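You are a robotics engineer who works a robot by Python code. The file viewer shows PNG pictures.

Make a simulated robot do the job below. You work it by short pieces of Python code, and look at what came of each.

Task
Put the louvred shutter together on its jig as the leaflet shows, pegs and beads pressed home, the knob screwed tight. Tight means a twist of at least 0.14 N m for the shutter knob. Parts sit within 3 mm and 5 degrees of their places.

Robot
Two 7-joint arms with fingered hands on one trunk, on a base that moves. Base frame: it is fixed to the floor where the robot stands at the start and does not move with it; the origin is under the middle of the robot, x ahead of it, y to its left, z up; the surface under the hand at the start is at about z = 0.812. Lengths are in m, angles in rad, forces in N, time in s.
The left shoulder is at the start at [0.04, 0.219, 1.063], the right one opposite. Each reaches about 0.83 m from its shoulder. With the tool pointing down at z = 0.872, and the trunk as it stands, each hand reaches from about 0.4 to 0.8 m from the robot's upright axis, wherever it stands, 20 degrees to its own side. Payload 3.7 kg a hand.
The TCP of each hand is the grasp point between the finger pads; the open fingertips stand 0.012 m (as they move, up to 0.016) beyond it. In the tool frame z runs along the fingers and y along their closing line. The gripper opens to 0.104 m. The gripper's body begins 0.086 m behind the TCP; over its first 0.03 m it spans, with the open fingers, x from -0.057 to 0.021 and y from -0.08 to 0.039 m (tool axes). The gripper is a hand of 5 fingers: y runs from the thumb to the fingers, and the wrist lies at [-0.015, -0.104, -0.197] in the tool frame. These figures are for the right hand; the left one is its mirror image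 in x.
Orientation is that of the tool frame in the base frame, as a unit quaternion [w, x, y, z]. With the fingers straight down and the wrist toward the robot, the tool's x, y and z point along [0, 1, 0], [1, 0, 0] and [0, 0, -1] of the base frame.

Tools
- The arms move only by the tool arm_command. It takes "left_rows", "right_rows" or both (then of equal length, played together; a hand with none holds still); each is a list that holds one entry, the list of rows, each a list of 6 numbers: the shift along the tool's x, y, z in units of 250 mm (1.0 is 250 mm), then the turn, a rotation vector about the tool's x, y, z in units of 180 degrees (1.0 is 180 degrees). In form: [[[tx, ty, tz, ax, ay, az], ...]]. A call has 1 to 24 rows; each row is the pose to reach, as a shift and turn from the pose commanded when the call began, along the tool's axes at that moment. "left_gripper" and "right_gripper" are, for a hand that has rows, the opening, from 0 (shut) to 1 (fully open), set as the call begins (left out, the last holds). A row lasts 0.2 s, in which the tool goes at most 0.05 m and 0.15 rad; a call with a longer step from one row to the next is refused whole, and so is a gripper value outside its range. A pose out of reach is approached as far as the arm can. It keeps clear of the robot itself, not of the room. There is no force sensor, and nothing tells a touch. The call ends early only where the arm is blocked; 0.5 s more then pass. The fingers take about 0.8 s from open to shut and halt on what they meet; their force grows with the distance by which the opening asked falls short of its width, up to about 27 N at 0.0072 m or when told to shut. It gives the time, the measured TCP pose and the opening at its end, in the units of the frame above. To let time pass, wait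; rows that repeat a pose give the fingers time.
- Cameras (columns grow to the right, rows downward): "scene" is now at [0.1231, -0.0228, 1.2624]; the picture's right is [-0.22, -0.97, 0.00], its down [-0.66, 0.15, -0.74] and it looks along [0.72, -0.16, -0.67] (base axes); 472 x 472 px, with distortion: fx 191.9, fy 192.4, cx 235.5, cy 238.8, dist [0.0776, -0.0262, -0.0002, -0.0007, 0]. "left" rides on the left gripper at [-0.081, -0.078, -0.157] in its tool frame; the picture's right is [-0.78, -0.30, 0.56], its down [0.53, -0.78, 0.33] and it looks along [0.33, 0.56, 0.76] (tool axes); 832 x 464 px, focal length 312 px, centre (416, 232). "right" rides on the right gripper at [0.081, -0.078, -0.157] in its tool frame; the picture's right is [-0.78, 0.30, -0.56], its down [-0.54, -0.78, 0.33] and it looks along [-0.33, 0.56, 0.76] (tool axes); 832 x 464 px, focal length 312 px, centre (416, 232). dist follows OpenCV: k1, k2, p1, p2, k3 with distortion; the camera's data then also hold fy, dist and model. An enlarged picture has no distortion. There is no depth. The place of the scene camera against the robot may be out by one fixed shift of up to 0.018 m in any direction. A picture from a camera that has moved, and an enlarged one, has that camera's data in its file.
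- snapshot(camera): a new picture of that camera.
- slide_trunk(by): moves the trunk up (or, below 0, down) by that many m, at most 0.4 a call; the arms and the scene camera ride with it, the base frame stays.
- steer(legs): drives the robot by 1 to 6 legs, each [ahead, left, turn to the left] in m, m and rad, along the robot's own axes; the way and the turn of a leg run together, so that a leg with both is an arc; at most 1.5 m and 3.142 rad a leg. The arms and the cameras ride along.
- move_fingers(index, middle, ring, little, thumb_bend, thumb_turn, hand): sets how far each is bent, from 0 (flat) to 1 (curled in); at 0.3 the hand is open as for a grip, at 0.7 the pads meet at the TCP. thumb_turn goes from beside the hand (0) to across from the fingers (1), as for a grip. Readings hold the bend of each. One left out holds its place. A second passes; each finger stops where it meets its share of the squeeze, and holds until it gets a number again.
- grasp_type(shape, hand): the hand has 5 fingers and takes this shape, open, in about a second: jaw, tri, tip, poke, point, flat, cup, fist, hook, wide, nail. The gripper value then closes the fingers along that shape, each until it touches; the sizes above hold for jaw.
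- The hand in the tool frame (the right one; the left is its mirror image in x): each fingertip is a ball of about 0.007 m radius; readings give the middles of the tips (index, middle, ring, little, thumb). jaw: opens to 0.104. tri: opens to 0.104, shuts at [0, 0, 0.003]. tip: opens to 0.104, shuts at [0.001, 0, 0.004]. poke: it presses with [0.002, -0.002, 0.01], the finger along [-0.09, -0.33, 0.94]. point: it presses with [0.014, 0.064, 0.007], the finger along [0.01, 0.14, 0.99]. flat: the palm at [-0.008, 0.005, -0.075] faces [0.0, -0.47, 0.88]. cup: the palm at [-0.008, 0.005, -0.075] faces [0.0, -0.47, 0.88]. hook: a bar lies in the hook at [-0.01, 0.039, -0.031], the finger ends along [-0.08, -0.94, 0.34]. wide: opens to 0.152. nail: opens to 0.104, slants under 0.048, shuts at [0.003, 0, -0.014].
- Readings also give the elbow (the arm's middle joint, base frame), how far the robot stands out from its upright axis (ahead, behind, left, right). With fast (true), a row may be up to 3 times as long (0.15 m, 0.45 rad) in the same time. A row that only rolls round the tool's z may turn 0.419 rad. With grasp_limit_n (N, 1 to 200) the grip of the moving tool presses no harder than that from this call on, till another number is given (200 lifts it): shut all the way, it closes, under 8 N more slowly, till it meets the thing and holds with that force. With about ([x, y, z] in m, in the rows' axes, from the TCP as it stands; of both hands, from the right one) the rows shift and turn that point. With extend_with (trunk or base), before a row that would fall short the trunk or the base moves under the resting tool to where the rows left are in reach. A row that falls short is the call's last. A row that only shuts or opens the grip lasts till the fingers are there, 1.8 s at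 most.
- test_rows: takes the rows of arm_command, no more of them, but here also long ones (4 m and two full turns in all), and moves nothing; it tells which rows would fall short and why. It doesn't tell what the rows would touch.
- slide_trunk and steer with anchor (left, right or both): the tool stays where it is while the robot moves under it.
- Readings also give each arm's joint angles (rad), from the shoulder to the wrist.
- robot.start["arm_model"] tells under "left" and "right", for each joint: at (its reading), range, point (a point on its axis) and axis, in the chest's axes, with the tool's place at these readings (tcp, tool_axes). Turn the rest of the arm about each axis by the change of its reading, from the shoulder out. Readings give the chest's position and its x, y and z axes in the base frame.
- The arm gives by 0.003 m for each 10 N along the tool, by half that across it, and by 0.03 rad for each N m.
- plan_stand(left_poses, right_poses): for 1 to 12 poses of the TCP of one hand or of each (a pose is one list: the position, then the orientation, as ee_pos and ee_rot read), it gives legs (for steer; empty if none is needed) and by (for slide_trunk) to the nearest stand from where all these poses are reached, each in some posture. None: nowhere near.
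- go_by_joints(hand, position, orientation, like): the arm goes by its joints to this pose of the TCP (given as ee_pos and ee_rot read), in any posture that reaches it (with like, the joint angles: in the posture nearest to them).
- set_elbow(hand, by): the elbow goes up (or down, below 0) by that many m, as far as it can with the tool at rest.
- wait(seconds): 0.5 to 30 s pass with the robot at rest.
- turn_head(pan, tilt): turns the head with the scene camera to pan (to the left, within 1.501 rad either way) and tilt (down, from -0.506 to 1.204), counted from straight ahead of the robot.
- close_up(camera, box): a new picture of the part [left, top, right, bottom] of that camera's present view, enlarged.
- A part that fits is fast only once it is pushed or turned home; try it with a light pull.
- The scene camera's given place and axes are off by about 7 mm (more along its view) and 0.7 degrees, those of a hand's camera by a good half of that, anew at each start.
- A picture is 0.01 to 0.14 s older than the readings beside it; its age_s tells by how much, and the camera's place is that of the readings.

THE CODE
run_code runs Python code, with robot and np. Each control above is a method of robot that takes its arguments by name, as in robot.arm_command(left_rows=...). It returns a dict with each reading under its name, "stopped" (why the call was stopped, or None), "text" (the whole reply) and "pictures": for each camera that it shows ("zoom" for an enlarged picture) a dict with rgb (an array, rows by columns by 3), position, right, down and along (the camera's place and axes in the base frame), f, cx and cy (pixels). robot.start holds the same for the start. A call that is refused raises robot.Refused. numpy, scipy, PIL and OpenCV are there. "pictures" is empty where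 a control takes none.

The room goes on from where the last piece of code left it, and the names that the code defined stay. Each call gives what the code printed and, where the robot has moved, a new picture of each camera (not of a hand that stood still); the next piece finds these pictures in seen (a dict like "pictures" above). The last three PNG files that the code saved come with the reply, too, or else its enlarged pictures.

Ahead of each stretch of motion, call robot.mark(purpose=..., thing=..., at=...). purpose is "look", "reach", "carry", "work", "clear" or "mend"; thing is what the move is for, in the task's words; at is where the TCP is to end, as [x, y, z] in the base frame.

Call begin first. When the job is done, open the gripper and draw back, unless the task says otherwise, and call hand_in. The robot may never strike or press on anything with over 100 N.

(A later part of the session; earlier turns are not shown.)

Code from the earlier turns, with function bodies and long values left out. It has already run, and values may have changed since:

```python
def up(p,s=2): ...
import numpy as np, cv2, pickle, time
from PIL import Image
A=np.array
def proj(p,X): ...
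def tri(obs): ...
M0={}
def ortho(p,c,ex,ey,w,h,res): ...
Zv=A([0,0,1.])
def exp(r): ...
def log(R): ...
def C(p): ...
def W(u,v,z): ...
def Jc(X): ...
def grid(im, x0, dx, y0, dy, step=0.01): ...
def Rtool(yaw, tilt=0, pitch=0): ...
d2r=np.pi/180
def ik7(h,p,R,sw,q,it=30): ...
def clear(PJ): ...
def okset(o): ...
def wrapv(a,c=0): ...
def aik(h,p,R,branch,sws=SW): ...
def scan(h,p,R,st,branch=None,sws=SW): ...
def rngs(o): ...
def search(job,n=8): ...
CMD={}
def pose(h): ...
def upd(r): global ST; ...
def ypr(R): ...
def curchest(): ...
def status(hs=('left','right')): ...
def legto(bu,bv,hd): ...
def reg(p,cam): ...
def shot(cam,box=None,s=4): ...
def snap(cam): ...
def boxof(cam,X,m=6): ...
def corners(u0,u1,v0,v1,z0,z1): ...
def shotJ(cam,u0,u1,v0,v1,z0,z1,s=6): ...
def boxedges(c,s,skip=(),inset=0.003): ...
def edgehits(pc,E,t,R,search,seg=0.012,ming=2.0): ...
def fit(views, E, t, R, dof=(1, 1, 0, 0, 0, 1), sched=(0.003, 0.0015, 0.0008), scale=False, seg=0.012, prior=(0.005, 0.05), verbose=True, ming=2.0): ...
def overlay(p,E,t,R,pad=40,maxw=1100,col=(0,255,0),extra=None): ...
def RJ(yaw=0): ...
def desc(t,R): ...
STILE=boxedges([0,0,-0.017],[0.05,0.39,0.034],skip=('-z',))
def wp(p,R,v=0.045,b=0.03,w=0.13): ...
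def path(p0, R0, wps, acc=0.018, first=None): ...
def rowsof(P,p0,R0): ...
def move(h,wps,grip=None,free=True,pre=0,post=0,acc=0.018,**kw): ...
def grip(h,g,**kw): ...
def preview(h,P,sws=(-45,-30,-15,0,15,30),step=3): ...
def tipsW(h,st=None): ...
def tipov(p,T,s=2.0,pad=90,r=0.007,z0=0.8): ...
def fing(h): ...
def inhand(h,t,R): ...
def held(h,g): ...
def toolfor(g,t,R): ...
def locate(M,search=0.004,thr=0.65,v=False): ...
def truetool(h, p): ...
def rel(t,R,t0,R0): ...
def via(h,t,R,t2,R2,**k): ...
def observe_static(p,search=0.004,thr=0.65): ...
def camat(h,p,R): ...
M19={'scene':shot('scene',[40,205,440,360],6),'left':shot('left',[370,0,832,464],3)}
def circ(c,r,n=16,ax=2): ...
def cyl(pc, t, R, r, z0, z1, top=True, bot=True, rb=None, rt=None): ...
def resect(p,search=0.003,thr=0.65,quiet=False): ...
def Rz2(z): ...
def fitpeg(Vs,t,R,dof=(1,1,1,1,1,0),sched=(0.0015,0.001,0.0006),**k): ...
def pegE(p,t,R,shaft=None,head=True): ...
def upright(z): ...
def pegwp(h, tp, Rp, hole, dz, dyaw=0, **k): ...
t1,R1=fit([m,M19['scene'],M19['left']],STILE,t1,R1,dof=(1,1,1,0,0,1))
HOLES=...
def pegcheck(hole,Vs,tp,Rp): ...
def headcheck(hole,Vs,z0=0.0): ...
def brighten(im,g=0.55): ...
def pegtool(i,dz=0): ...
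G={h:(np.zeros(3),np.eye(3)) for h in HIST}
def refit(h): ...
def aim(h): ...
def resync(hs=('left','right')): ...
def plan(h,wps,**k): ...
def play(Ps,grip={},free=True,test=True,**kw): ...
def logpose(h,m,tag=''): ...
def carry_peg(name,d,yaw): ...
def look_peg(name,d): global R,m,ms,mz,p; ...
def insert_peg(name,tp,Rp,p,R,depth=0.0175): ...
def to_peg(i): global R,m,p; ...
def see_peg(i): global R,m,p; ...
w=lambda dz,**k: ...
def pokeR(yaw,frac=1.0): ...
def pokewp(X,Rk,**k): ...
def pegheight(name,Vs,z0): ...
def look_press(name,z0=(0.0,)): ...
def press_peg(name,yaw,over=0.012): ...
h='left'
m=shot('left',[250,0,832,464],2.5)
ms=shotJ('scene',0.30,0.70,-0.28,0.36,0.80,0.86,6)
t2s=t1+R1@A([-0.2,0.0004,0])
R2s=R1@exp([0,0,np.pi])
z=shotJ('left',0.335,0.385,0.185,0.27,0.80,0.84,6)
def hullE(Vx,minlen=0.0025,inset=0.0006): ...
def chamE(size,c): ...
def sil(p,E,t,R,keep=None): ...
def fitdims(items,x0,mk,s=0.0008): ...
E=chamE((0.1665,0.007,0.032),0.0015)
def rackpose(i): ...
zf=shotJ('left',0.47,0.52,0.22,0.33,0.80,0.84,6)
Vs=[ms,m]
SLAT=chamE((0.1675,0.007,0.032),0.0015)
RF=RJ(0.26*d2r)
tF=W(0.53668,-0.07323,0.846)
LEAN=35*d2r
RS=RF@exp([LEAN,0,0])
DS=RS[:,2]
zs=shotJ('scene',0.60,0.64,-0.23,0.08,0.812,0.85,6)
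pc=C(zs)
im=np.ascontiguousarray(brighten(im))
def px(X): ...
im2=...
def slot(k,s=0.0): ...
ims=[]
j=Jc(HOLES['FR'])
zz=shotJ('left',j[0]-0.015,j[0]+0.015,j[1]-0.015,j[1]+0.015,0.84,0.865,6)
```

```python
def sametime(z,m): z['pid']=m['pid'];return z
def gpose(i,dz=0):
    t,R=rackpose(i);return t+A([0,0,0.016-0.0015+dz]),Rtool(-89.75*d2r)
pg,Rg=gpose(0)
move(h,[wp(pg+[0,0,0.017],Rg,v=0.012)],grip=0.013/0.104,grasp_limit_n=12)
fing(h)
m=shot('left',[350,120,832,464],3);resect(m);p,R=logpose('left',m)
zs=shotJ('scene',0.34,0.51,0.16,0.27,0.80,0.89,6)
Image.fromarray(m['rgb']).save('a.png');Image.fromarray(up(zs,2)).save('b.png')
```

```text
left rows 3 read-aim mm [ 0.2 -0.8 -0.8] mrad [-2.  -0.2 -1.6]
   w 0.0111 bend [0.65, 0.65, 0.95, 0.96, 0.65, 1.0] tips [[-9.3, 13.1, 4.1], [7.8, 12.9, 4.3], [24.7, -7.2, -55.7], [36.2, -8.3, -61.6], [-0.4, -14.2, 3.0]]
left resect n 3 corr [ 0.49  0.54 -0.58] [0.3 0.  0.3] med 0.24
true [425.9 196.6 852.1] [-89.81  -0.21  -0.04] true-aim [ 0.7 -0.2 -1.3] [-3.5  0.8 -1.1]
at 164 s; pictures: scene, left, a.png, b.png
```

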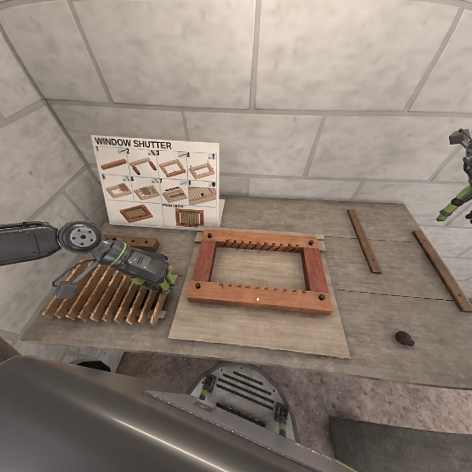

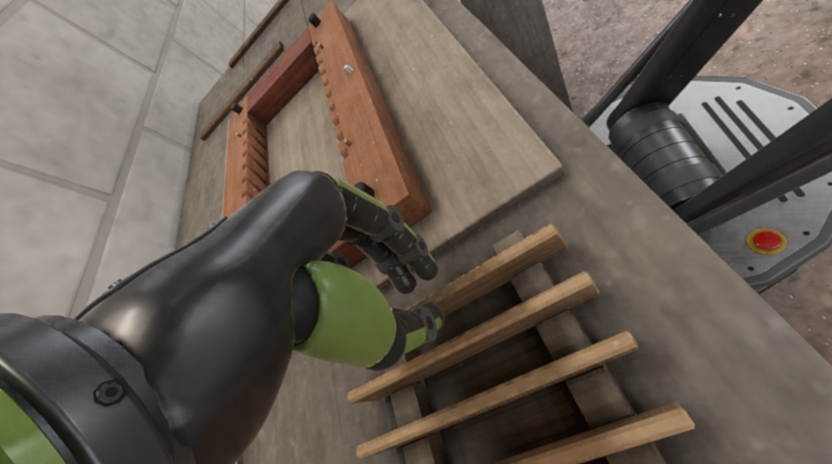

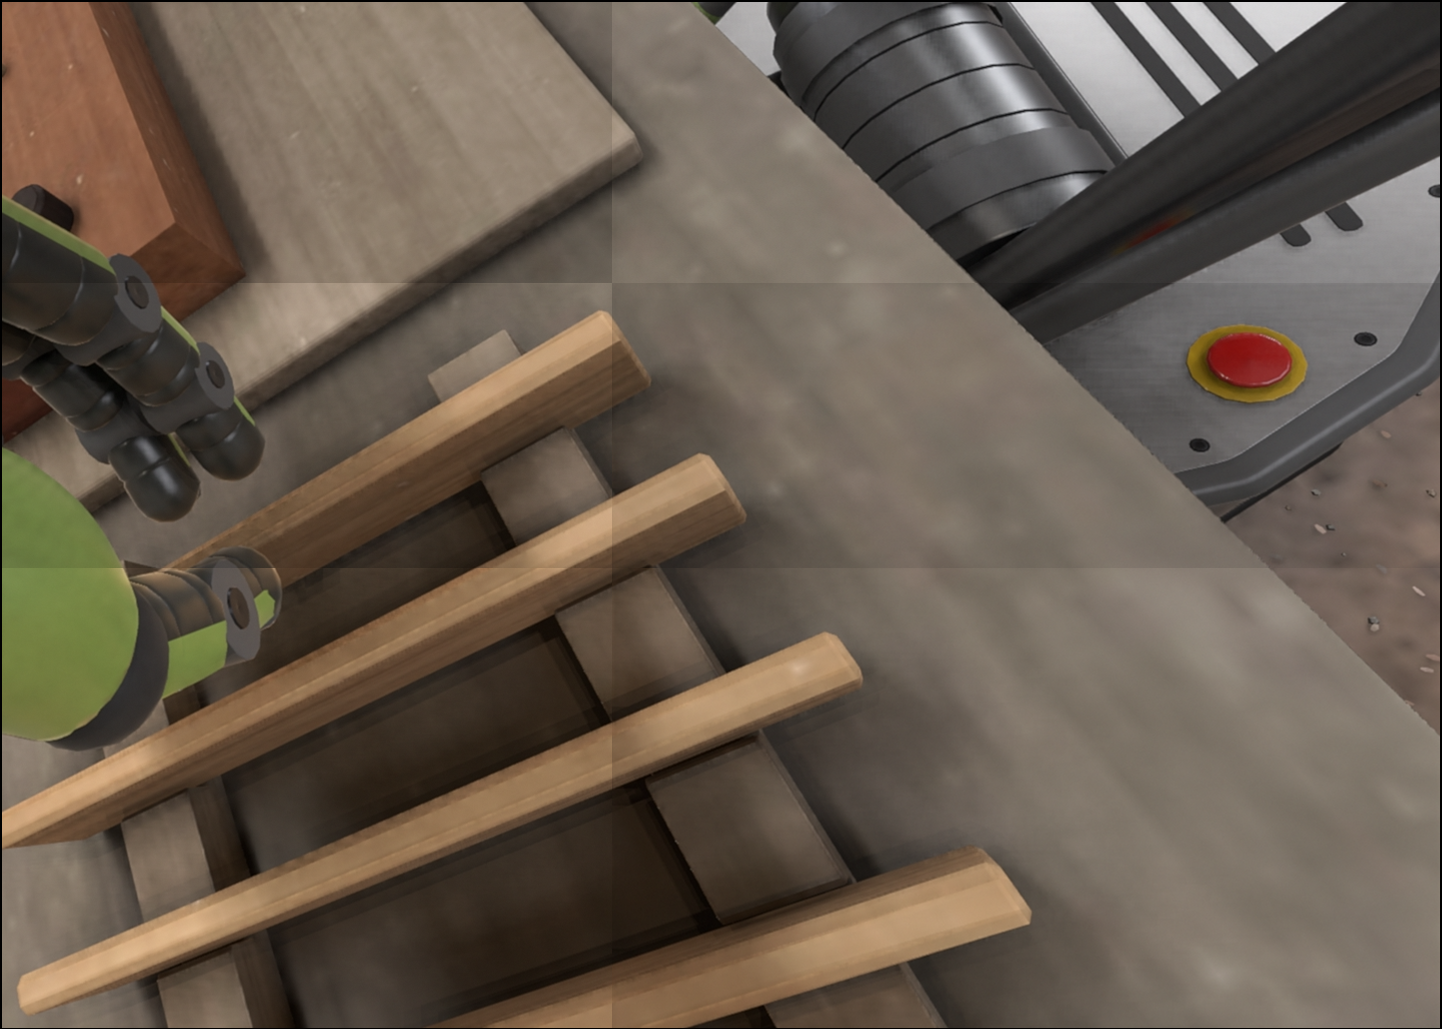

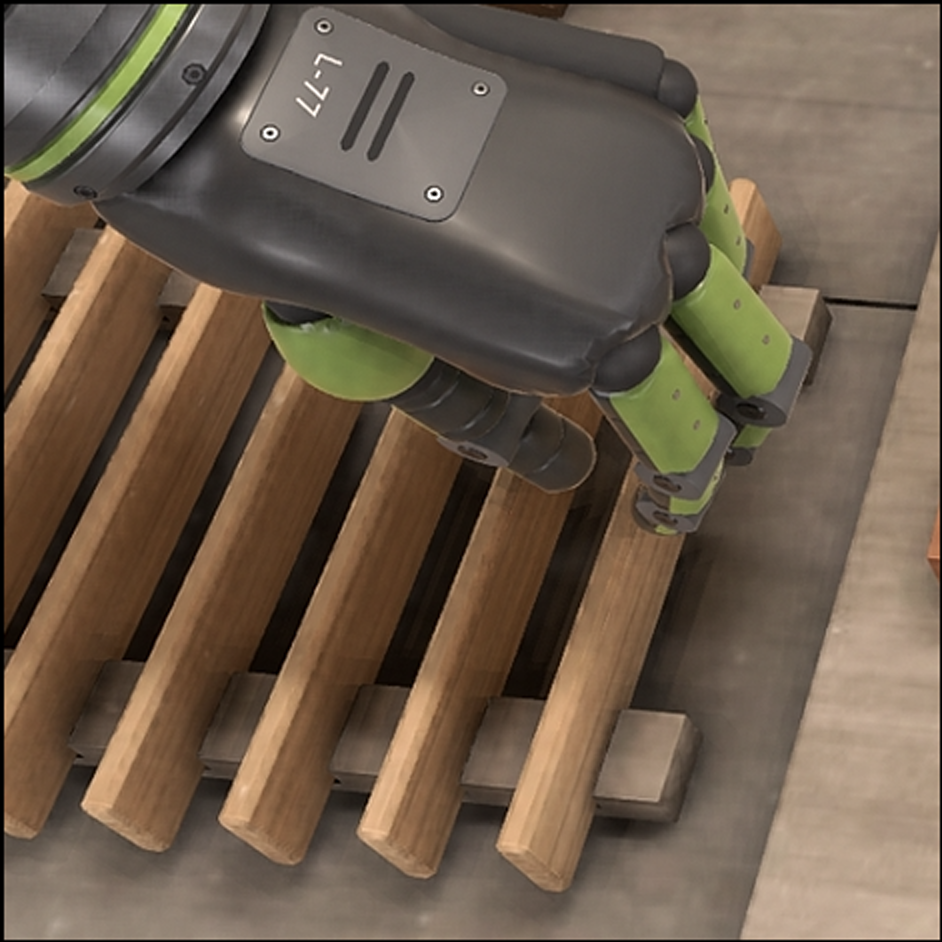

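```python
resect(zs)
pt,Rt=truetool(h,m)
def tt(a,b):
    X,e=tri([(C(m),A(a,float)),(C(zs),(A(b,float)+0.5)/2-0.5)]);print(np.round(Rt.T@(X-pt)*1000,1),np.round(e*1000,2));return X
tt((236,608),(470,448));tt((211,373),(667,518));tt((138,291),(664,484))
# side view of the thumb as seen by the scene camera on the plane x=0 of the tool
im=ortho(C(zs),pt+Rt@A([0,-0.01,-0.015]),Rt[:,1],Rt[:,2],0.1,0.08,0.0001)
im=grid(np.ascontiguousarray(brighten(im)),-0.06,0.0001,-0.055,0.0001,0.01)
Image.fromarray(im).save('a.png')
print(np.round(Rt.T@(C(zs)['position']-pt),3))
```

```text
resect: only 2
[ -9.5 -25.4 -18.2] [0.18 0.18]
[-18.1  20.8 -11.3] [0.43 0.43]
[-20.7  28.2 -35.6] [0.02 0.02]
[-0.211  0.232 -0.508]
at 164 s; pictures: a.png
```

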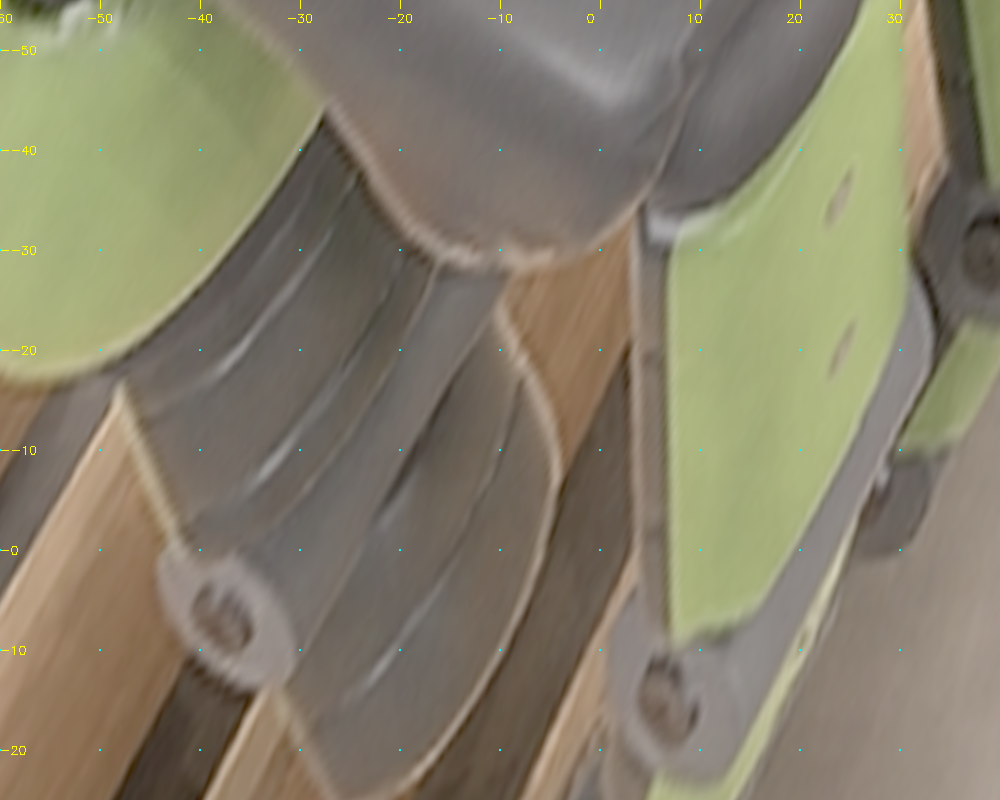

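```python
move(h,[wp(pg+W(0,-0.0003,0)-W(0,0,0),Rg,v=0.01)],free=False)
fing(h)
grip(h,0.0,grasp_limit_n=12);fing(h)
m=shot('left',[300,0,832,464],2.5);resect(m);p,R=logpose('left',m)
t,Rr=rackpose(0)
def kp(q): return abs(q[0])>0.022 and (q[2]>-0.006 or abs(abs(q[0])-0.05)>0.016)
Es=[e for e in sil(m,SLAT,t,Rr,kp) if e[0][0]<0]
tt_,RR_=fit([m],[Es],t,Rr,dof=(1,1,0,1,0,1),sched=(0.0015,0.0008));print(desc(tt_,RR_))
Image.fromarray(overlay(m,sil(m,SLAT,tt_,RR_),tt_,RR_,pad=150)).save('a.png')
```

```text
left rows 2 read-aim mm [ 0.6 -1.5  1.4] mrad [-2.  -0.2 -1.6]
   w 0.0117 bend [0.65, 0.65, 0.95, 0.96, 0.66, 1.0] tips [[-9.3, 13.1, 4.1], [9.4, 12.8, 5.0], [24.7, -7.2, -55.7], [36.2, -8.3, -61.6], [-0.3, -14.8, 3.6]]
left rows 1 read-aim mm [ 0.3 -1.   1.6] mrad [0.  0.  0.4]
   w 0.0058 bend [0.69, 0.69, 0.96, 0.97, 0.68, 1.0] tips [[-8.6, 8.7, 3.7], [7.8, 9.0, 3.1], [25.7, -7.6, -57.0], [36.2, -7.8, -63.0], [0.4, -9.1, 1.9]]
left resect n 18 corr [-1.21  1.26 -0.3 ] [ 0.4  0.2 -1. ] med 0.15
true [424.3 196.9 837.8] [-89.77  -0.21  -0.01] true-aim [-0.9  0.3  1.3] [-3.7  0.1 -0.3]
fit n [10] inl 0.90 mad 0.005 sd [0.11 0.17 5.27 3.12] 
(array([425.23, 196.04, 822.  ]), array([ 0.93, -0.01,  1.85]))
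at 166 s; pictures: scene, left, a.png
```

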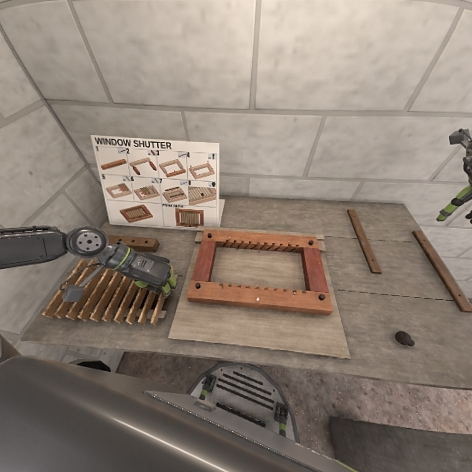

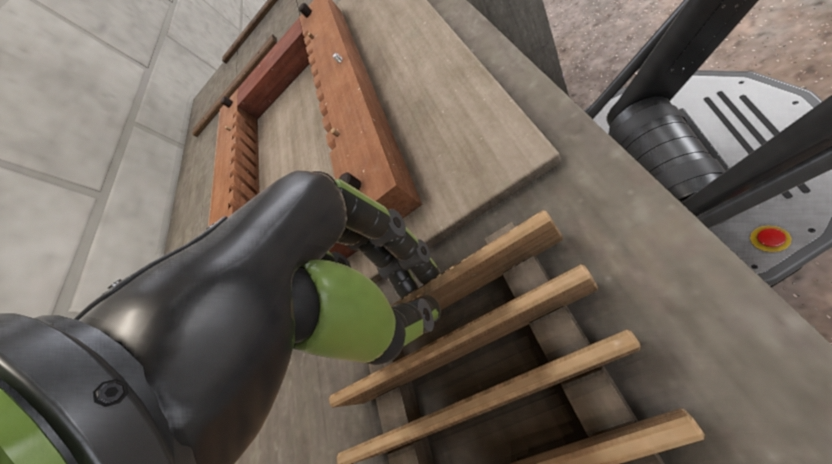

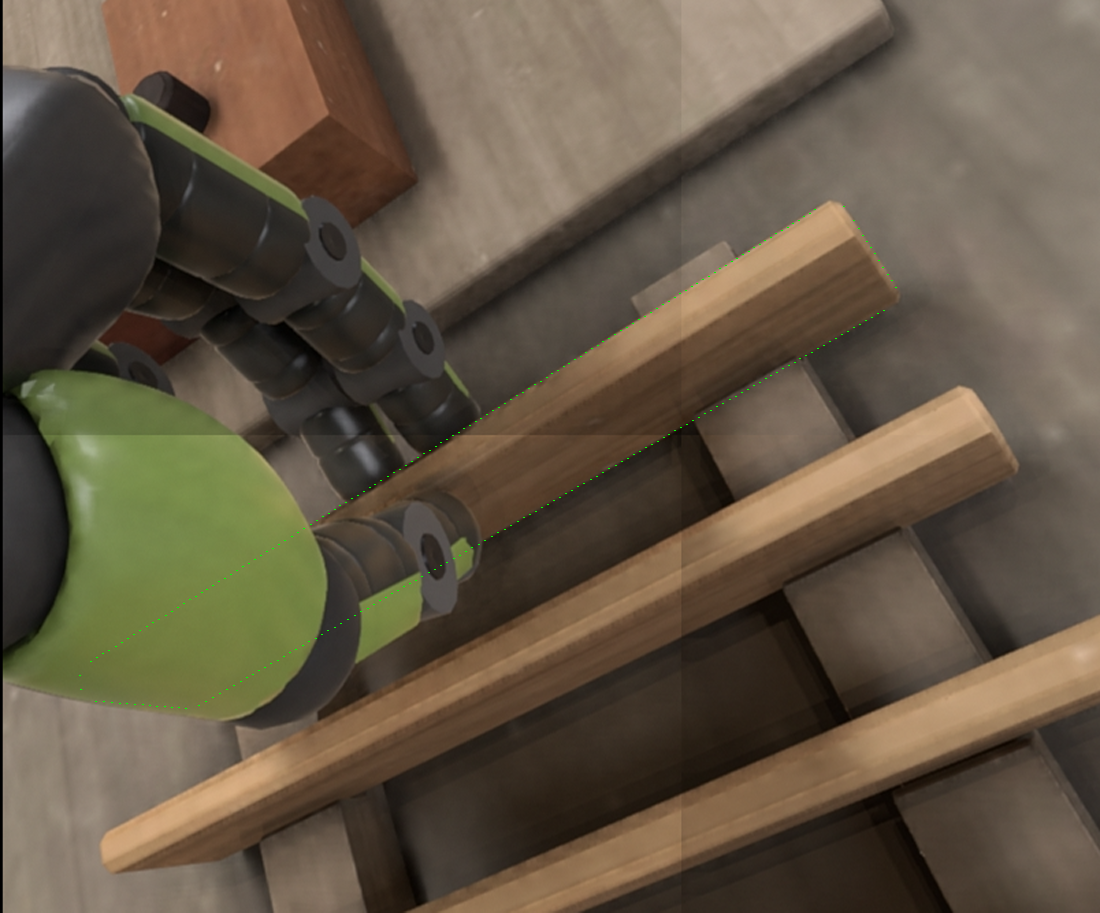

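```python
robot.mark(purpose='mend',thing='slat',at=[float(x) for x in pg-[0,0,0.002]])
pa,Ra=aim(h)
move(h,[wp(pa+[0,0,-0.0035],Ra,v=0.002)],grip=0.0105/0.104,free=False,pre=1)
grip(h,0.0,grasp_limit_n=12);fing(h)
m=shot('left',[300,0,832,464],2.5);resect(m);p,R=logpose('left',m)
t,Rr=rackpose(0)
Es=[e for e in sil(m,SLAT,t,Rr,kp) if e[0][0]<0]
tt_,RR_=fit([m],[Es],t,Rr,dof=(1,1,0,1,0,1),sched=(0.0015,0.0008));print(desc(tt_,RR_))
t,Rr=rackpose(1);print(desc(*fit([m],[sil(m,SLAT,t,Rr,kp)],t,Rr,dof=(1,1,0,1,0,1),sched=(0.0015,0.0008))))
Image.fromarray(overlay(m,sil(m,SLAT,tt_,RR_),tt_,RR_,pad=150)).save('a.png')
```

```text
left rows 3 read-aim mm [-0.1 -0.2  0.7] mrad [ 0.   0.  -1.6]
left rows 1 read-aim mm [ 0.1 -0.   0.7] mrad [ 0.   0.  -1.6]
   w 0.003 bend [0.69, 0.7, 0.98, 0.99, 0.69, 1.0] tips [[-9.2, 8.8, 4.2], [8.6, 7.8, 4.1], [25.7, -7.4, -60.3], [35.4, -6.4, -66.1], [0.4, -8.7, 3.0]]
left resect n 7 corr [ 0.41  0.54 -0.96] [ 0.9 -0.1  0.2] med 0.50
true [425.7 197.1 832.7] [-89.79  -0.25  -0.08] true-aim [ 0.5  0.5 -0.3] [-4.4  1.5 -0.7]
fit n [10] inl 0.90 mad 0.014 sd [0.1  0.17 5.38 3.18] 
(array([426.55, 196.58, 822.  ]), array([ 0.6 , -0.01,  1.96]))
fit n [19] inl 1.00 mad 0.029 sd [0.08 0.04 3.4  0.74] 
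(array([425.18, 228.01, 822.  ]), array([ 0.27,  0.  , -0.22]))
at 169 s; pictures: scene, left, a.png
```

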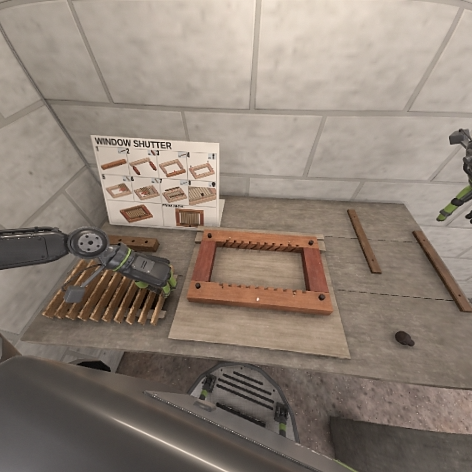

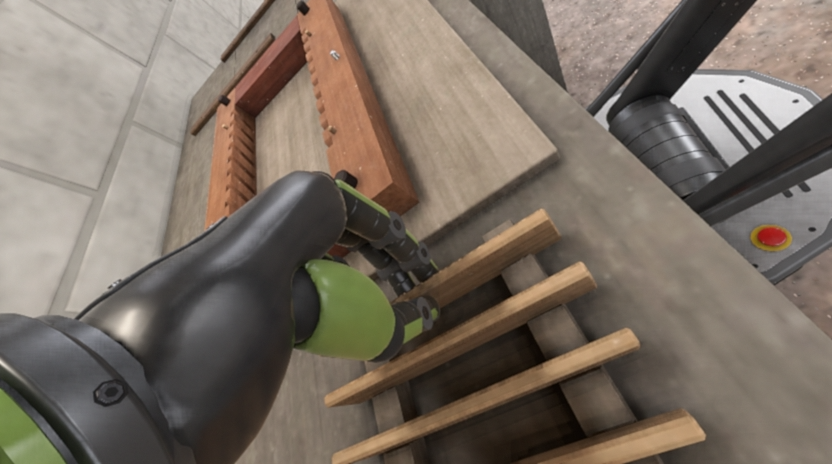

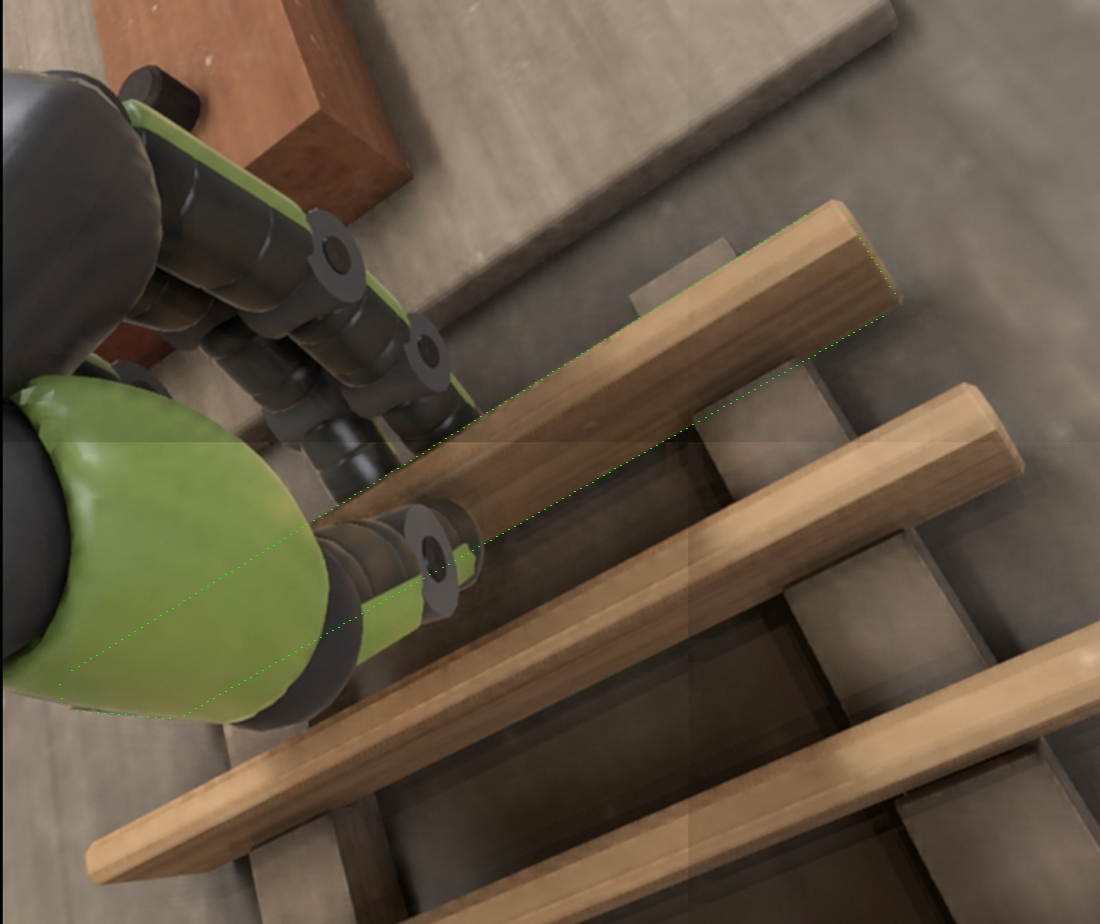

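```python
def gof(p,R,t,Rs): return R.T@(t-p),R.T@Rs
def tfor(g,t,Rs): R=Rs@g[1].T;return t-R@g[0],R
def swp(g,t,Rs,**k): return wp(*tfor(g,t,Rs),**k)
t,Rr=rackpose(0)
pa,Ra=aim(h)
g=gof(p+[0,0,0.0004],R,t,Rr@exp([1.5*d2r,0,0]));print(np.round(g[0]*1000,1))
def carrywps(g,k,s=0.045):
    pa,Ra=aim('left');p1,R1_=tfor(g,*slot(k,s+0.028))
    hi=max(p1[2]+0.012,0.905)
    return [wp([pa[0],pa[1],0.912],Ra,b=0.04),wp(A([p1[0],p1[1],p1[2]])+DS*0.012,R1_,b=0.03),swp(g,*slot(k,s),v=0.02)]
wps=carrywps(g,5);P=plan(h,wps);print(len(P));preview(h,P,step=2)
def lowpts(P,g):
    Gt,GD=G['left']
    for p_,R_ in P:
        p_=GD@p_+Gt;R_=GD@R_;t_=p_+R_@g[0];Rs=R_@g[1]
        c=A([t_+Rs@A([a*0.084,b*0.0035,-0.016]) for a in(-1,1) for b in(-1,1)]);print(np.round(Jc(t_)*1000),round(c[:,2].min()*1000),end='; ')
lowpts(P,g)
print(robot.test_rows(left_rows=[rowsof(P,*CMD[h])])['text'][:200])
```

```text
[-0.5  0.2 11.1]
12
[0.424 0.196 0.877] [-90.  -0.  -0.] mg [0.24 0.29 0.29 0.29 0.29 0.29] pillar [0.68 0.68 0.68 0.68 0.68 0.68] wall 0.19
[0.445 0.131 0.912] [-90.   6.  -0.] mg [0.22 0.22 0.22 0.22 0.22 0.22] pillar [0.68 0.68 0.68 0.68 0.68 0.68] wall 0.21
[0.474 0.047 0.911] [-90.  15.  -0.] mg [0.18 0.33 0.33 0.33 0.33 0.16] pillar [0.68 0.68 0.68 0.68 0.68 0.68] wall 0.29
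[ 0.502 -0.038  0.91 ] [-90.  23.  -0.] mg [0.11 0.31 0.52 0.6  0.6  0.39] pillar [0.59 0.59 0.59 0.59 0.59 0.59] wall 0.4
[ 0.53  -0.122  0.909] [-90.  31.  -0.] mg [0.09 0.25 0.42 0.6  0.61 0.49] pillar [0.51 0.51 0.51 0.51 0.51 0.51] wall 0.51
[ 0.536 -0.119  0.877] [-90.  33.  -0.] mg [0.13 0.28 0.45 0.61 0.58 0.46] pillar [0.52 0.52 0.52 0.52 0.52 0.52] wall 0.52
[425. 196. 835.] 818; [425. 196. 865.] 849; [432. 174. 899.] 882; [446. 133. 900.] 884; [460.  91. 900.] 884; [474.  50. 900.] 883; [489.   8. 900.] 883; [503. -34. 900.] 884; [517. -75. 900.] 884; [ 531. -116.  899.] 883; [ 537. -119.  877.] 861; [ 537. -112.  867.] 852; every row is in reach
left fingertips at the last pose, as now bent (base frame): [[0.497, -0.218, 0.868], [0.514, -0.221, 0.868], [0.526, -0.246, 0.93], [0.536, -0.252, 0.935], [0.508, -0.206, 0.879]
at 169 s; pictures: scene
```

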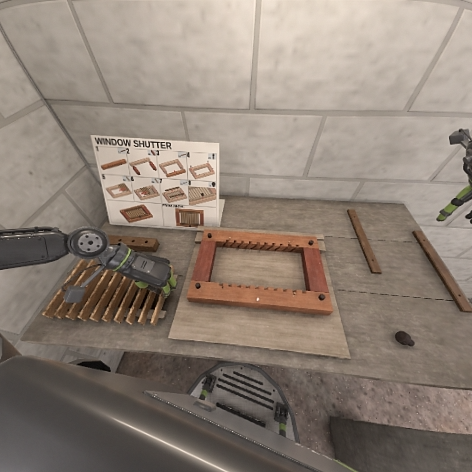

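```python
def carrywps(g,k,s=0.044):
    pa,Ra=aim('left');p1,R1_=tfor(g,*slot(k,s+0.026))
    return [wp([pa[0],pa[1],0.908],Ra,b=0.04),wp(p1,R1_,b=0.025),swp(g,*slot(k,s),v=0.02)]
k=5;wps=carrywps(g,k)
robot.mark(purpose='carry',thing='slat',at=[float(x) for x in tfor(g,*slot(k,0.008))[0]])
move(h,wps);fing(h)
m=shot('left',[250,0,832,464],3);resect(m);p,R=logpose('left',m)
ms=shotJ('scene',0.42,0.66,-0.24,0.0,0.82,0.90,6);resect(ms)
t,Rs=p+R@g[0],R@g[1]
Image.fromarray(overlay(m,sil(m,SLAT,t,Rs),t,Rs,pad=250,maxw=1300)).save('a.png')
Image.fromarray(overlay(ms,sil(ms,SLAT,t,Rs),t,Rs,pad=150)).save('b.png')
```

```text
left rows 12 read-aim mm [ 1.2  1.5 -2.2] mrad [-2.9  5.2  2.6]
   w 0.0028 bend [0.69, 0.69, 1.0, 1.0, 0.69, 1.0] tips [[-9.2, 8.8, 4.2], [8.6, 7.8, 4.1], [24.8, -5.1, -64.2], [37.3, -5.5, -69.5], [0.4, -8.7, 3.0]]
left resect n 40 corr [0.97 0.25 1.15] [-1.  -0.3  0.5] med 0.25
true [ 539.6 -116.1  874.3] [-89.81  33.07  -0.48] true-aim [ 2.1  1.6 -1. ] [-3.2  5.2  2.9]
scene resect n 35 corr [-0.02 -0.24  0.22] [-0.   0.1  0.2] med 0.17
at 172 s; pictures: scene, left, a.png, b.png
```

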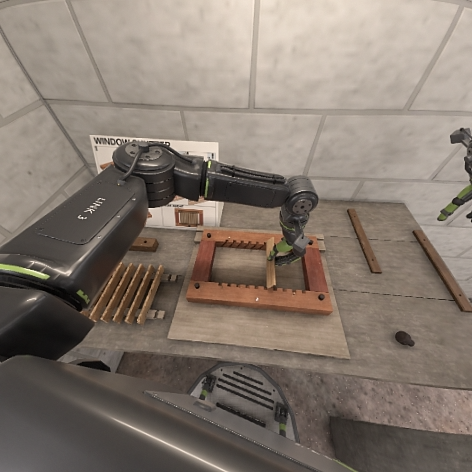

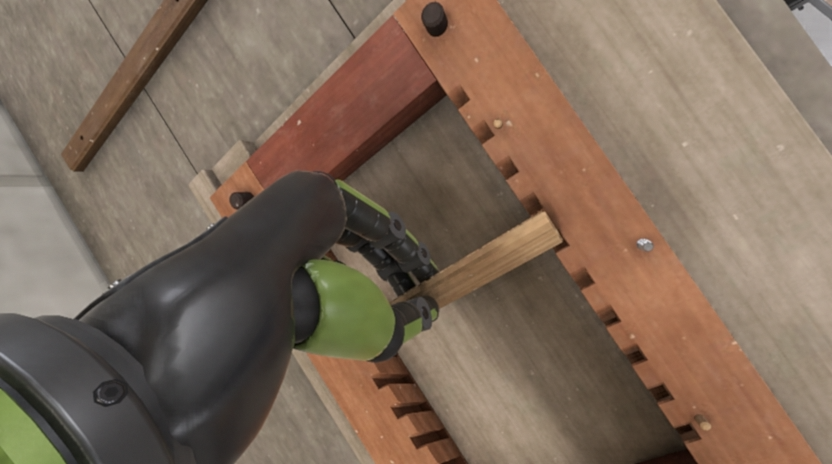

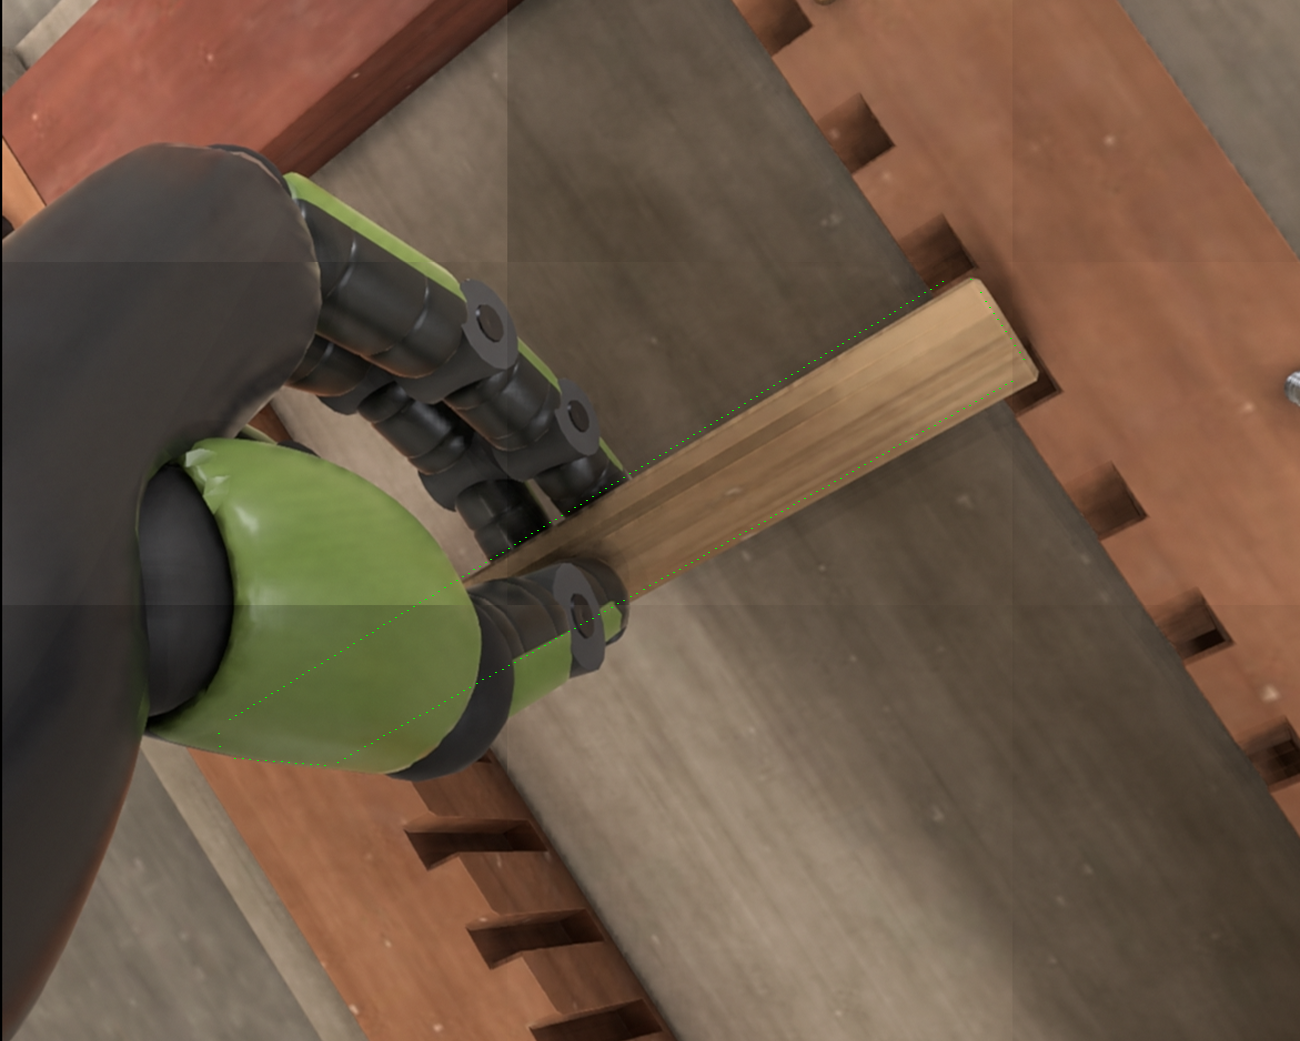

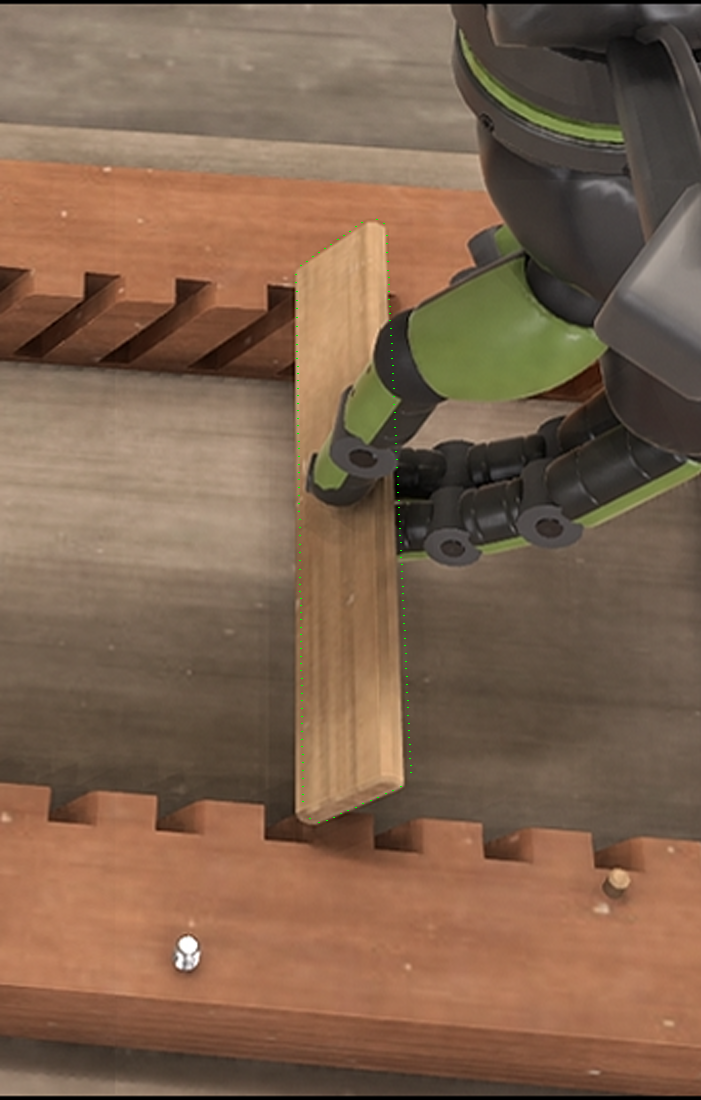

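```python
def slotE():
    E=[]
    for k in range(10):
        y=0.11735-0.026*k-0.017*np.tan(LEAN)
        for sg in(-1,1):
            E.append((A([sg*0.0843,y-0.004,0]),A([sg*0.0843,y+0.004,0]),None,None))
    return E
FRAME=[]
for x0,sg in((0.10028,1),(-0.10028,-1)):
    for a,b,n1,n2 in STILE:
        f=A([sg,sg,1.]);FRAME.append((a*f+[x0,0,0],b*f+[x0,0,0],n1*f,n2*f))
def fitslat(m,ms,t,Rs,verbose=True):
    kl=lambda q:q[0]<-0.02;ks=lambda q:abs(q[0]-0.005)>0.0 
    for sched in((0.003,0.0015),(0.001,0.0006)):
        Vs=[m]+([ms] if ms is not None else []);Es=[sil(m,SLAT,t,Rs,kl)]+([sil(ms,SLAT,t,Rs,ks)] if ms is not None else [])
        t,Rs=fit(Vs,Es,t,Rs,dof=(1,1,1,1,1,1),sched=sched,prior=(0.002,0.03),verbose=verbose and sched[0]<0.002,ming=3)
    return t,Rs
def slatrep(t,Rs,k):
    t0,R0=slot(k);e=[R0.T@(t+Rs@A([a*0.08375,0,-0.016])-t0)*1000 for a in(-1,1)]
    print('slot',k,'centre (len,norm,s)',np.round(R0.T@(t-t0)*1000,2),'turn deg',np.round(log(R0.T@Rs)/d2r,2),'low ends',np.round(e[0]+[83.75,0,16],2),np.round(e[1]+[-83.75,0,16],2))
t,Rs=fitslat(m,ms,t,Rs);slatrep(t,Rs,k)
g=gof(p,R,t,Rs);print(np.round(g[0]*1000,2),np.round(log(g[1]@exp([np.pi,0,0]))/d2r,2))
for v_ in(m,ms):
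    a,b=fit([v_],FRAME,tF,RF,dof=(1,1,0,0,0,1),sched=(0.0012,0.0006));print(np.round(RF.T@(a-tF)*1000,2),np.round(log(RF.T@b)*1000,1))
Image.fromarray(overlay(m,sil(m,SLAT,t,Rs),t,Rs,pad=250,maxw=1300,extra=[(slotE(),tF,RF,(0,255,255))])).save('a.png')
Image.fromarray(overlay(ms,sil(ms,SLAT,t,Rs),t,Rs,pad=150,extra=[(slotE(),tF,RF,(0,255,255))])).save('b.png')
```

```text
fit n [12, 27] inl 0.97 mad 0.073 sd [0.09 0.12 0.15 4.77 1.76 1.49] 
slot 5 centre (len,norm,s) [ 1.07  1.47 41.65] turn deg [ 0.17  0.03 -0.47] low ends [ 1.06  2.19 41.69] [ 1.06  0.83 41.61]
[-1.52 -0.58 11.62] [2.1  0.41 0.4 ]
fit n [61] inl 0.95 mad 0.089 sd [0.03 5.   0.34] 
[0.03 0.   0.  ] [ 0.   0.  -0.2]
fit n [81] inl 0.89 mad 0.078 sd [0.03 0.09 0.41] 
[-0.07 -0.13  0.  ] [0.  0.  0.4]
at 172 s; pictures: a.png, b.png
```

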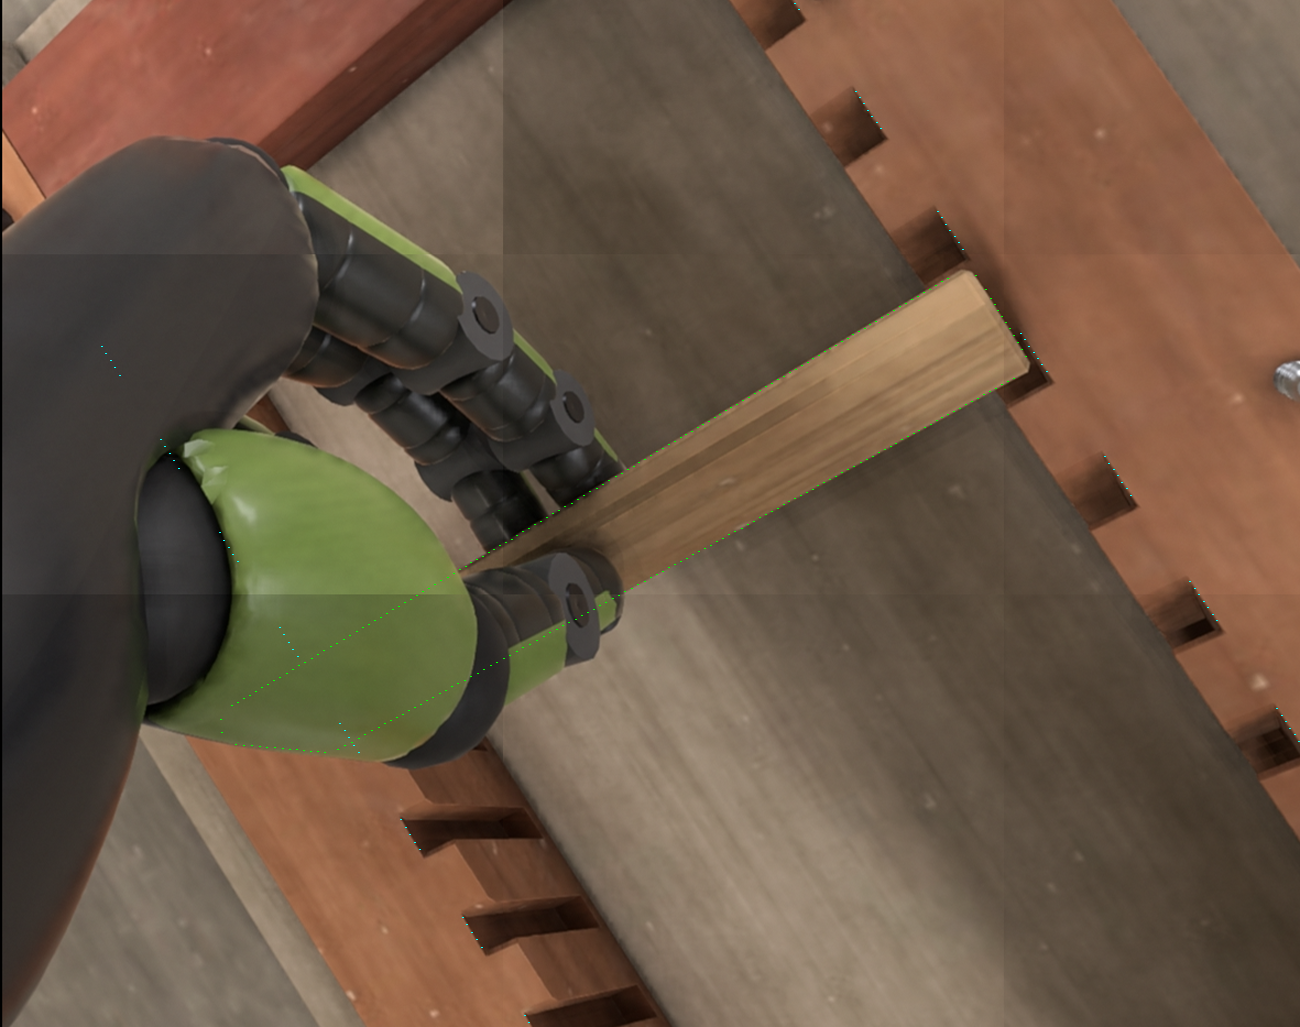

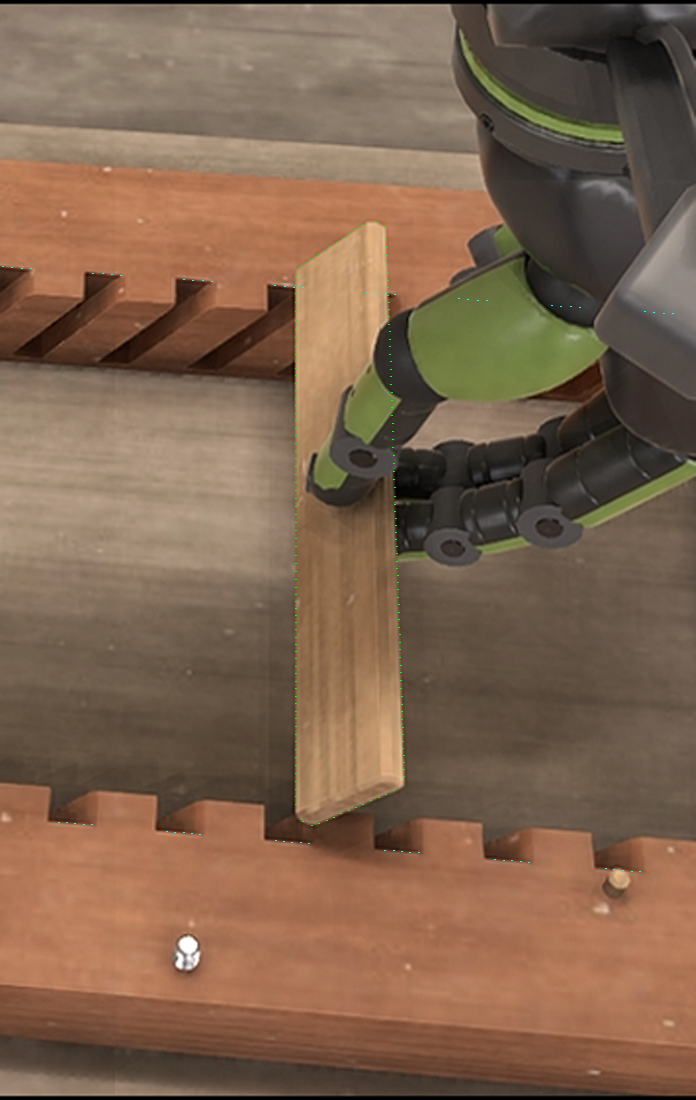

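```python
def relwp(h,p,R,pt_,Rt_,blend=0.75,**k):
    # waypoint for the aim such that the true pose (p,R) goes to (pt_,Rt_)
    pa,Ra=aim(h);return wp(pt_-blend*(p-pa),exp(-blend*log(R@Ra.T))@Rt_,**k)
def insert(k,g,p,R,t,send=0.008):
    s0=(t-slot(k)[0])@DS
    wps=[relwp('left',p,R,*tfor(g,*slot(k,min(s0-0.001,0.0405))),v=0.003,b=0.001),relwp('left',p,R,*tfor(g,*slot(k,0.031)),v=0.004,b=0.002),relwp('left',p,R,*tfor(g,*slot(k,send)),v=0.009)]
    return move('left',wps,free=False,acc=0.006)
insert(k,g,p,R,t);fing(h)
m=shot('left',[250,0,832,464],3);resect(m);p,R=logpose('left',m)
ms=shotJ('scene',0.42,0.66,-0.24,0.0,0.82,0.90,6);resect(ms)
t,Rs=p+R@g[0],R@g[1];slatrep(t,Rs,k)
Image.fromarray(overlay(m,sil(m,SLAT,t,Rs),t,Rs,pad=250,maxw=1300)).save('a.png')
Image.fromarray(overlay(ms,sil(ms,SLAT,t,Rs),t,Rs,pad=150)).save('b.png')
```

```text
left rows 7 read-aim mm [-0.   0.1  0.5] mrad [ 1.6  0.5 -5.2]
   w 0.0027 bend [0.69, 0.69, 1.0, 1.0, 0.69, 1.0] tips [[-9.2, 8.8, 4.2], [8.6, 7.8, 4.1], [24.8, -5.1, -64.2], [37.3, -5.5, -69.5], [0.4, -8.7, 3.0]]
left resect n 30 corr [-1.09 -0.18  0.68] [-0.5  0.5 -0.8] med 0.19
true [535.9 -99.2 847.9] [-89.51  33.14   0.07] true-aim [-1.1 -0.1  1.2] [ 1.8  0.9 -4.3]
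scene resect n 32 corr [-0.06 -0.17  0.15] [-0.1  0.1  0.1] med 0.18
slot 5 centre (len,norm,s) [-2.44  0.12 10.28] turn deg [ 0.24 -0.35 -0.2 ] low ends [-2.34  0.48  9.77] [-2.35 -0.1  10.79]
at 174 s; pictures: scene, left, a.png, b.png
```

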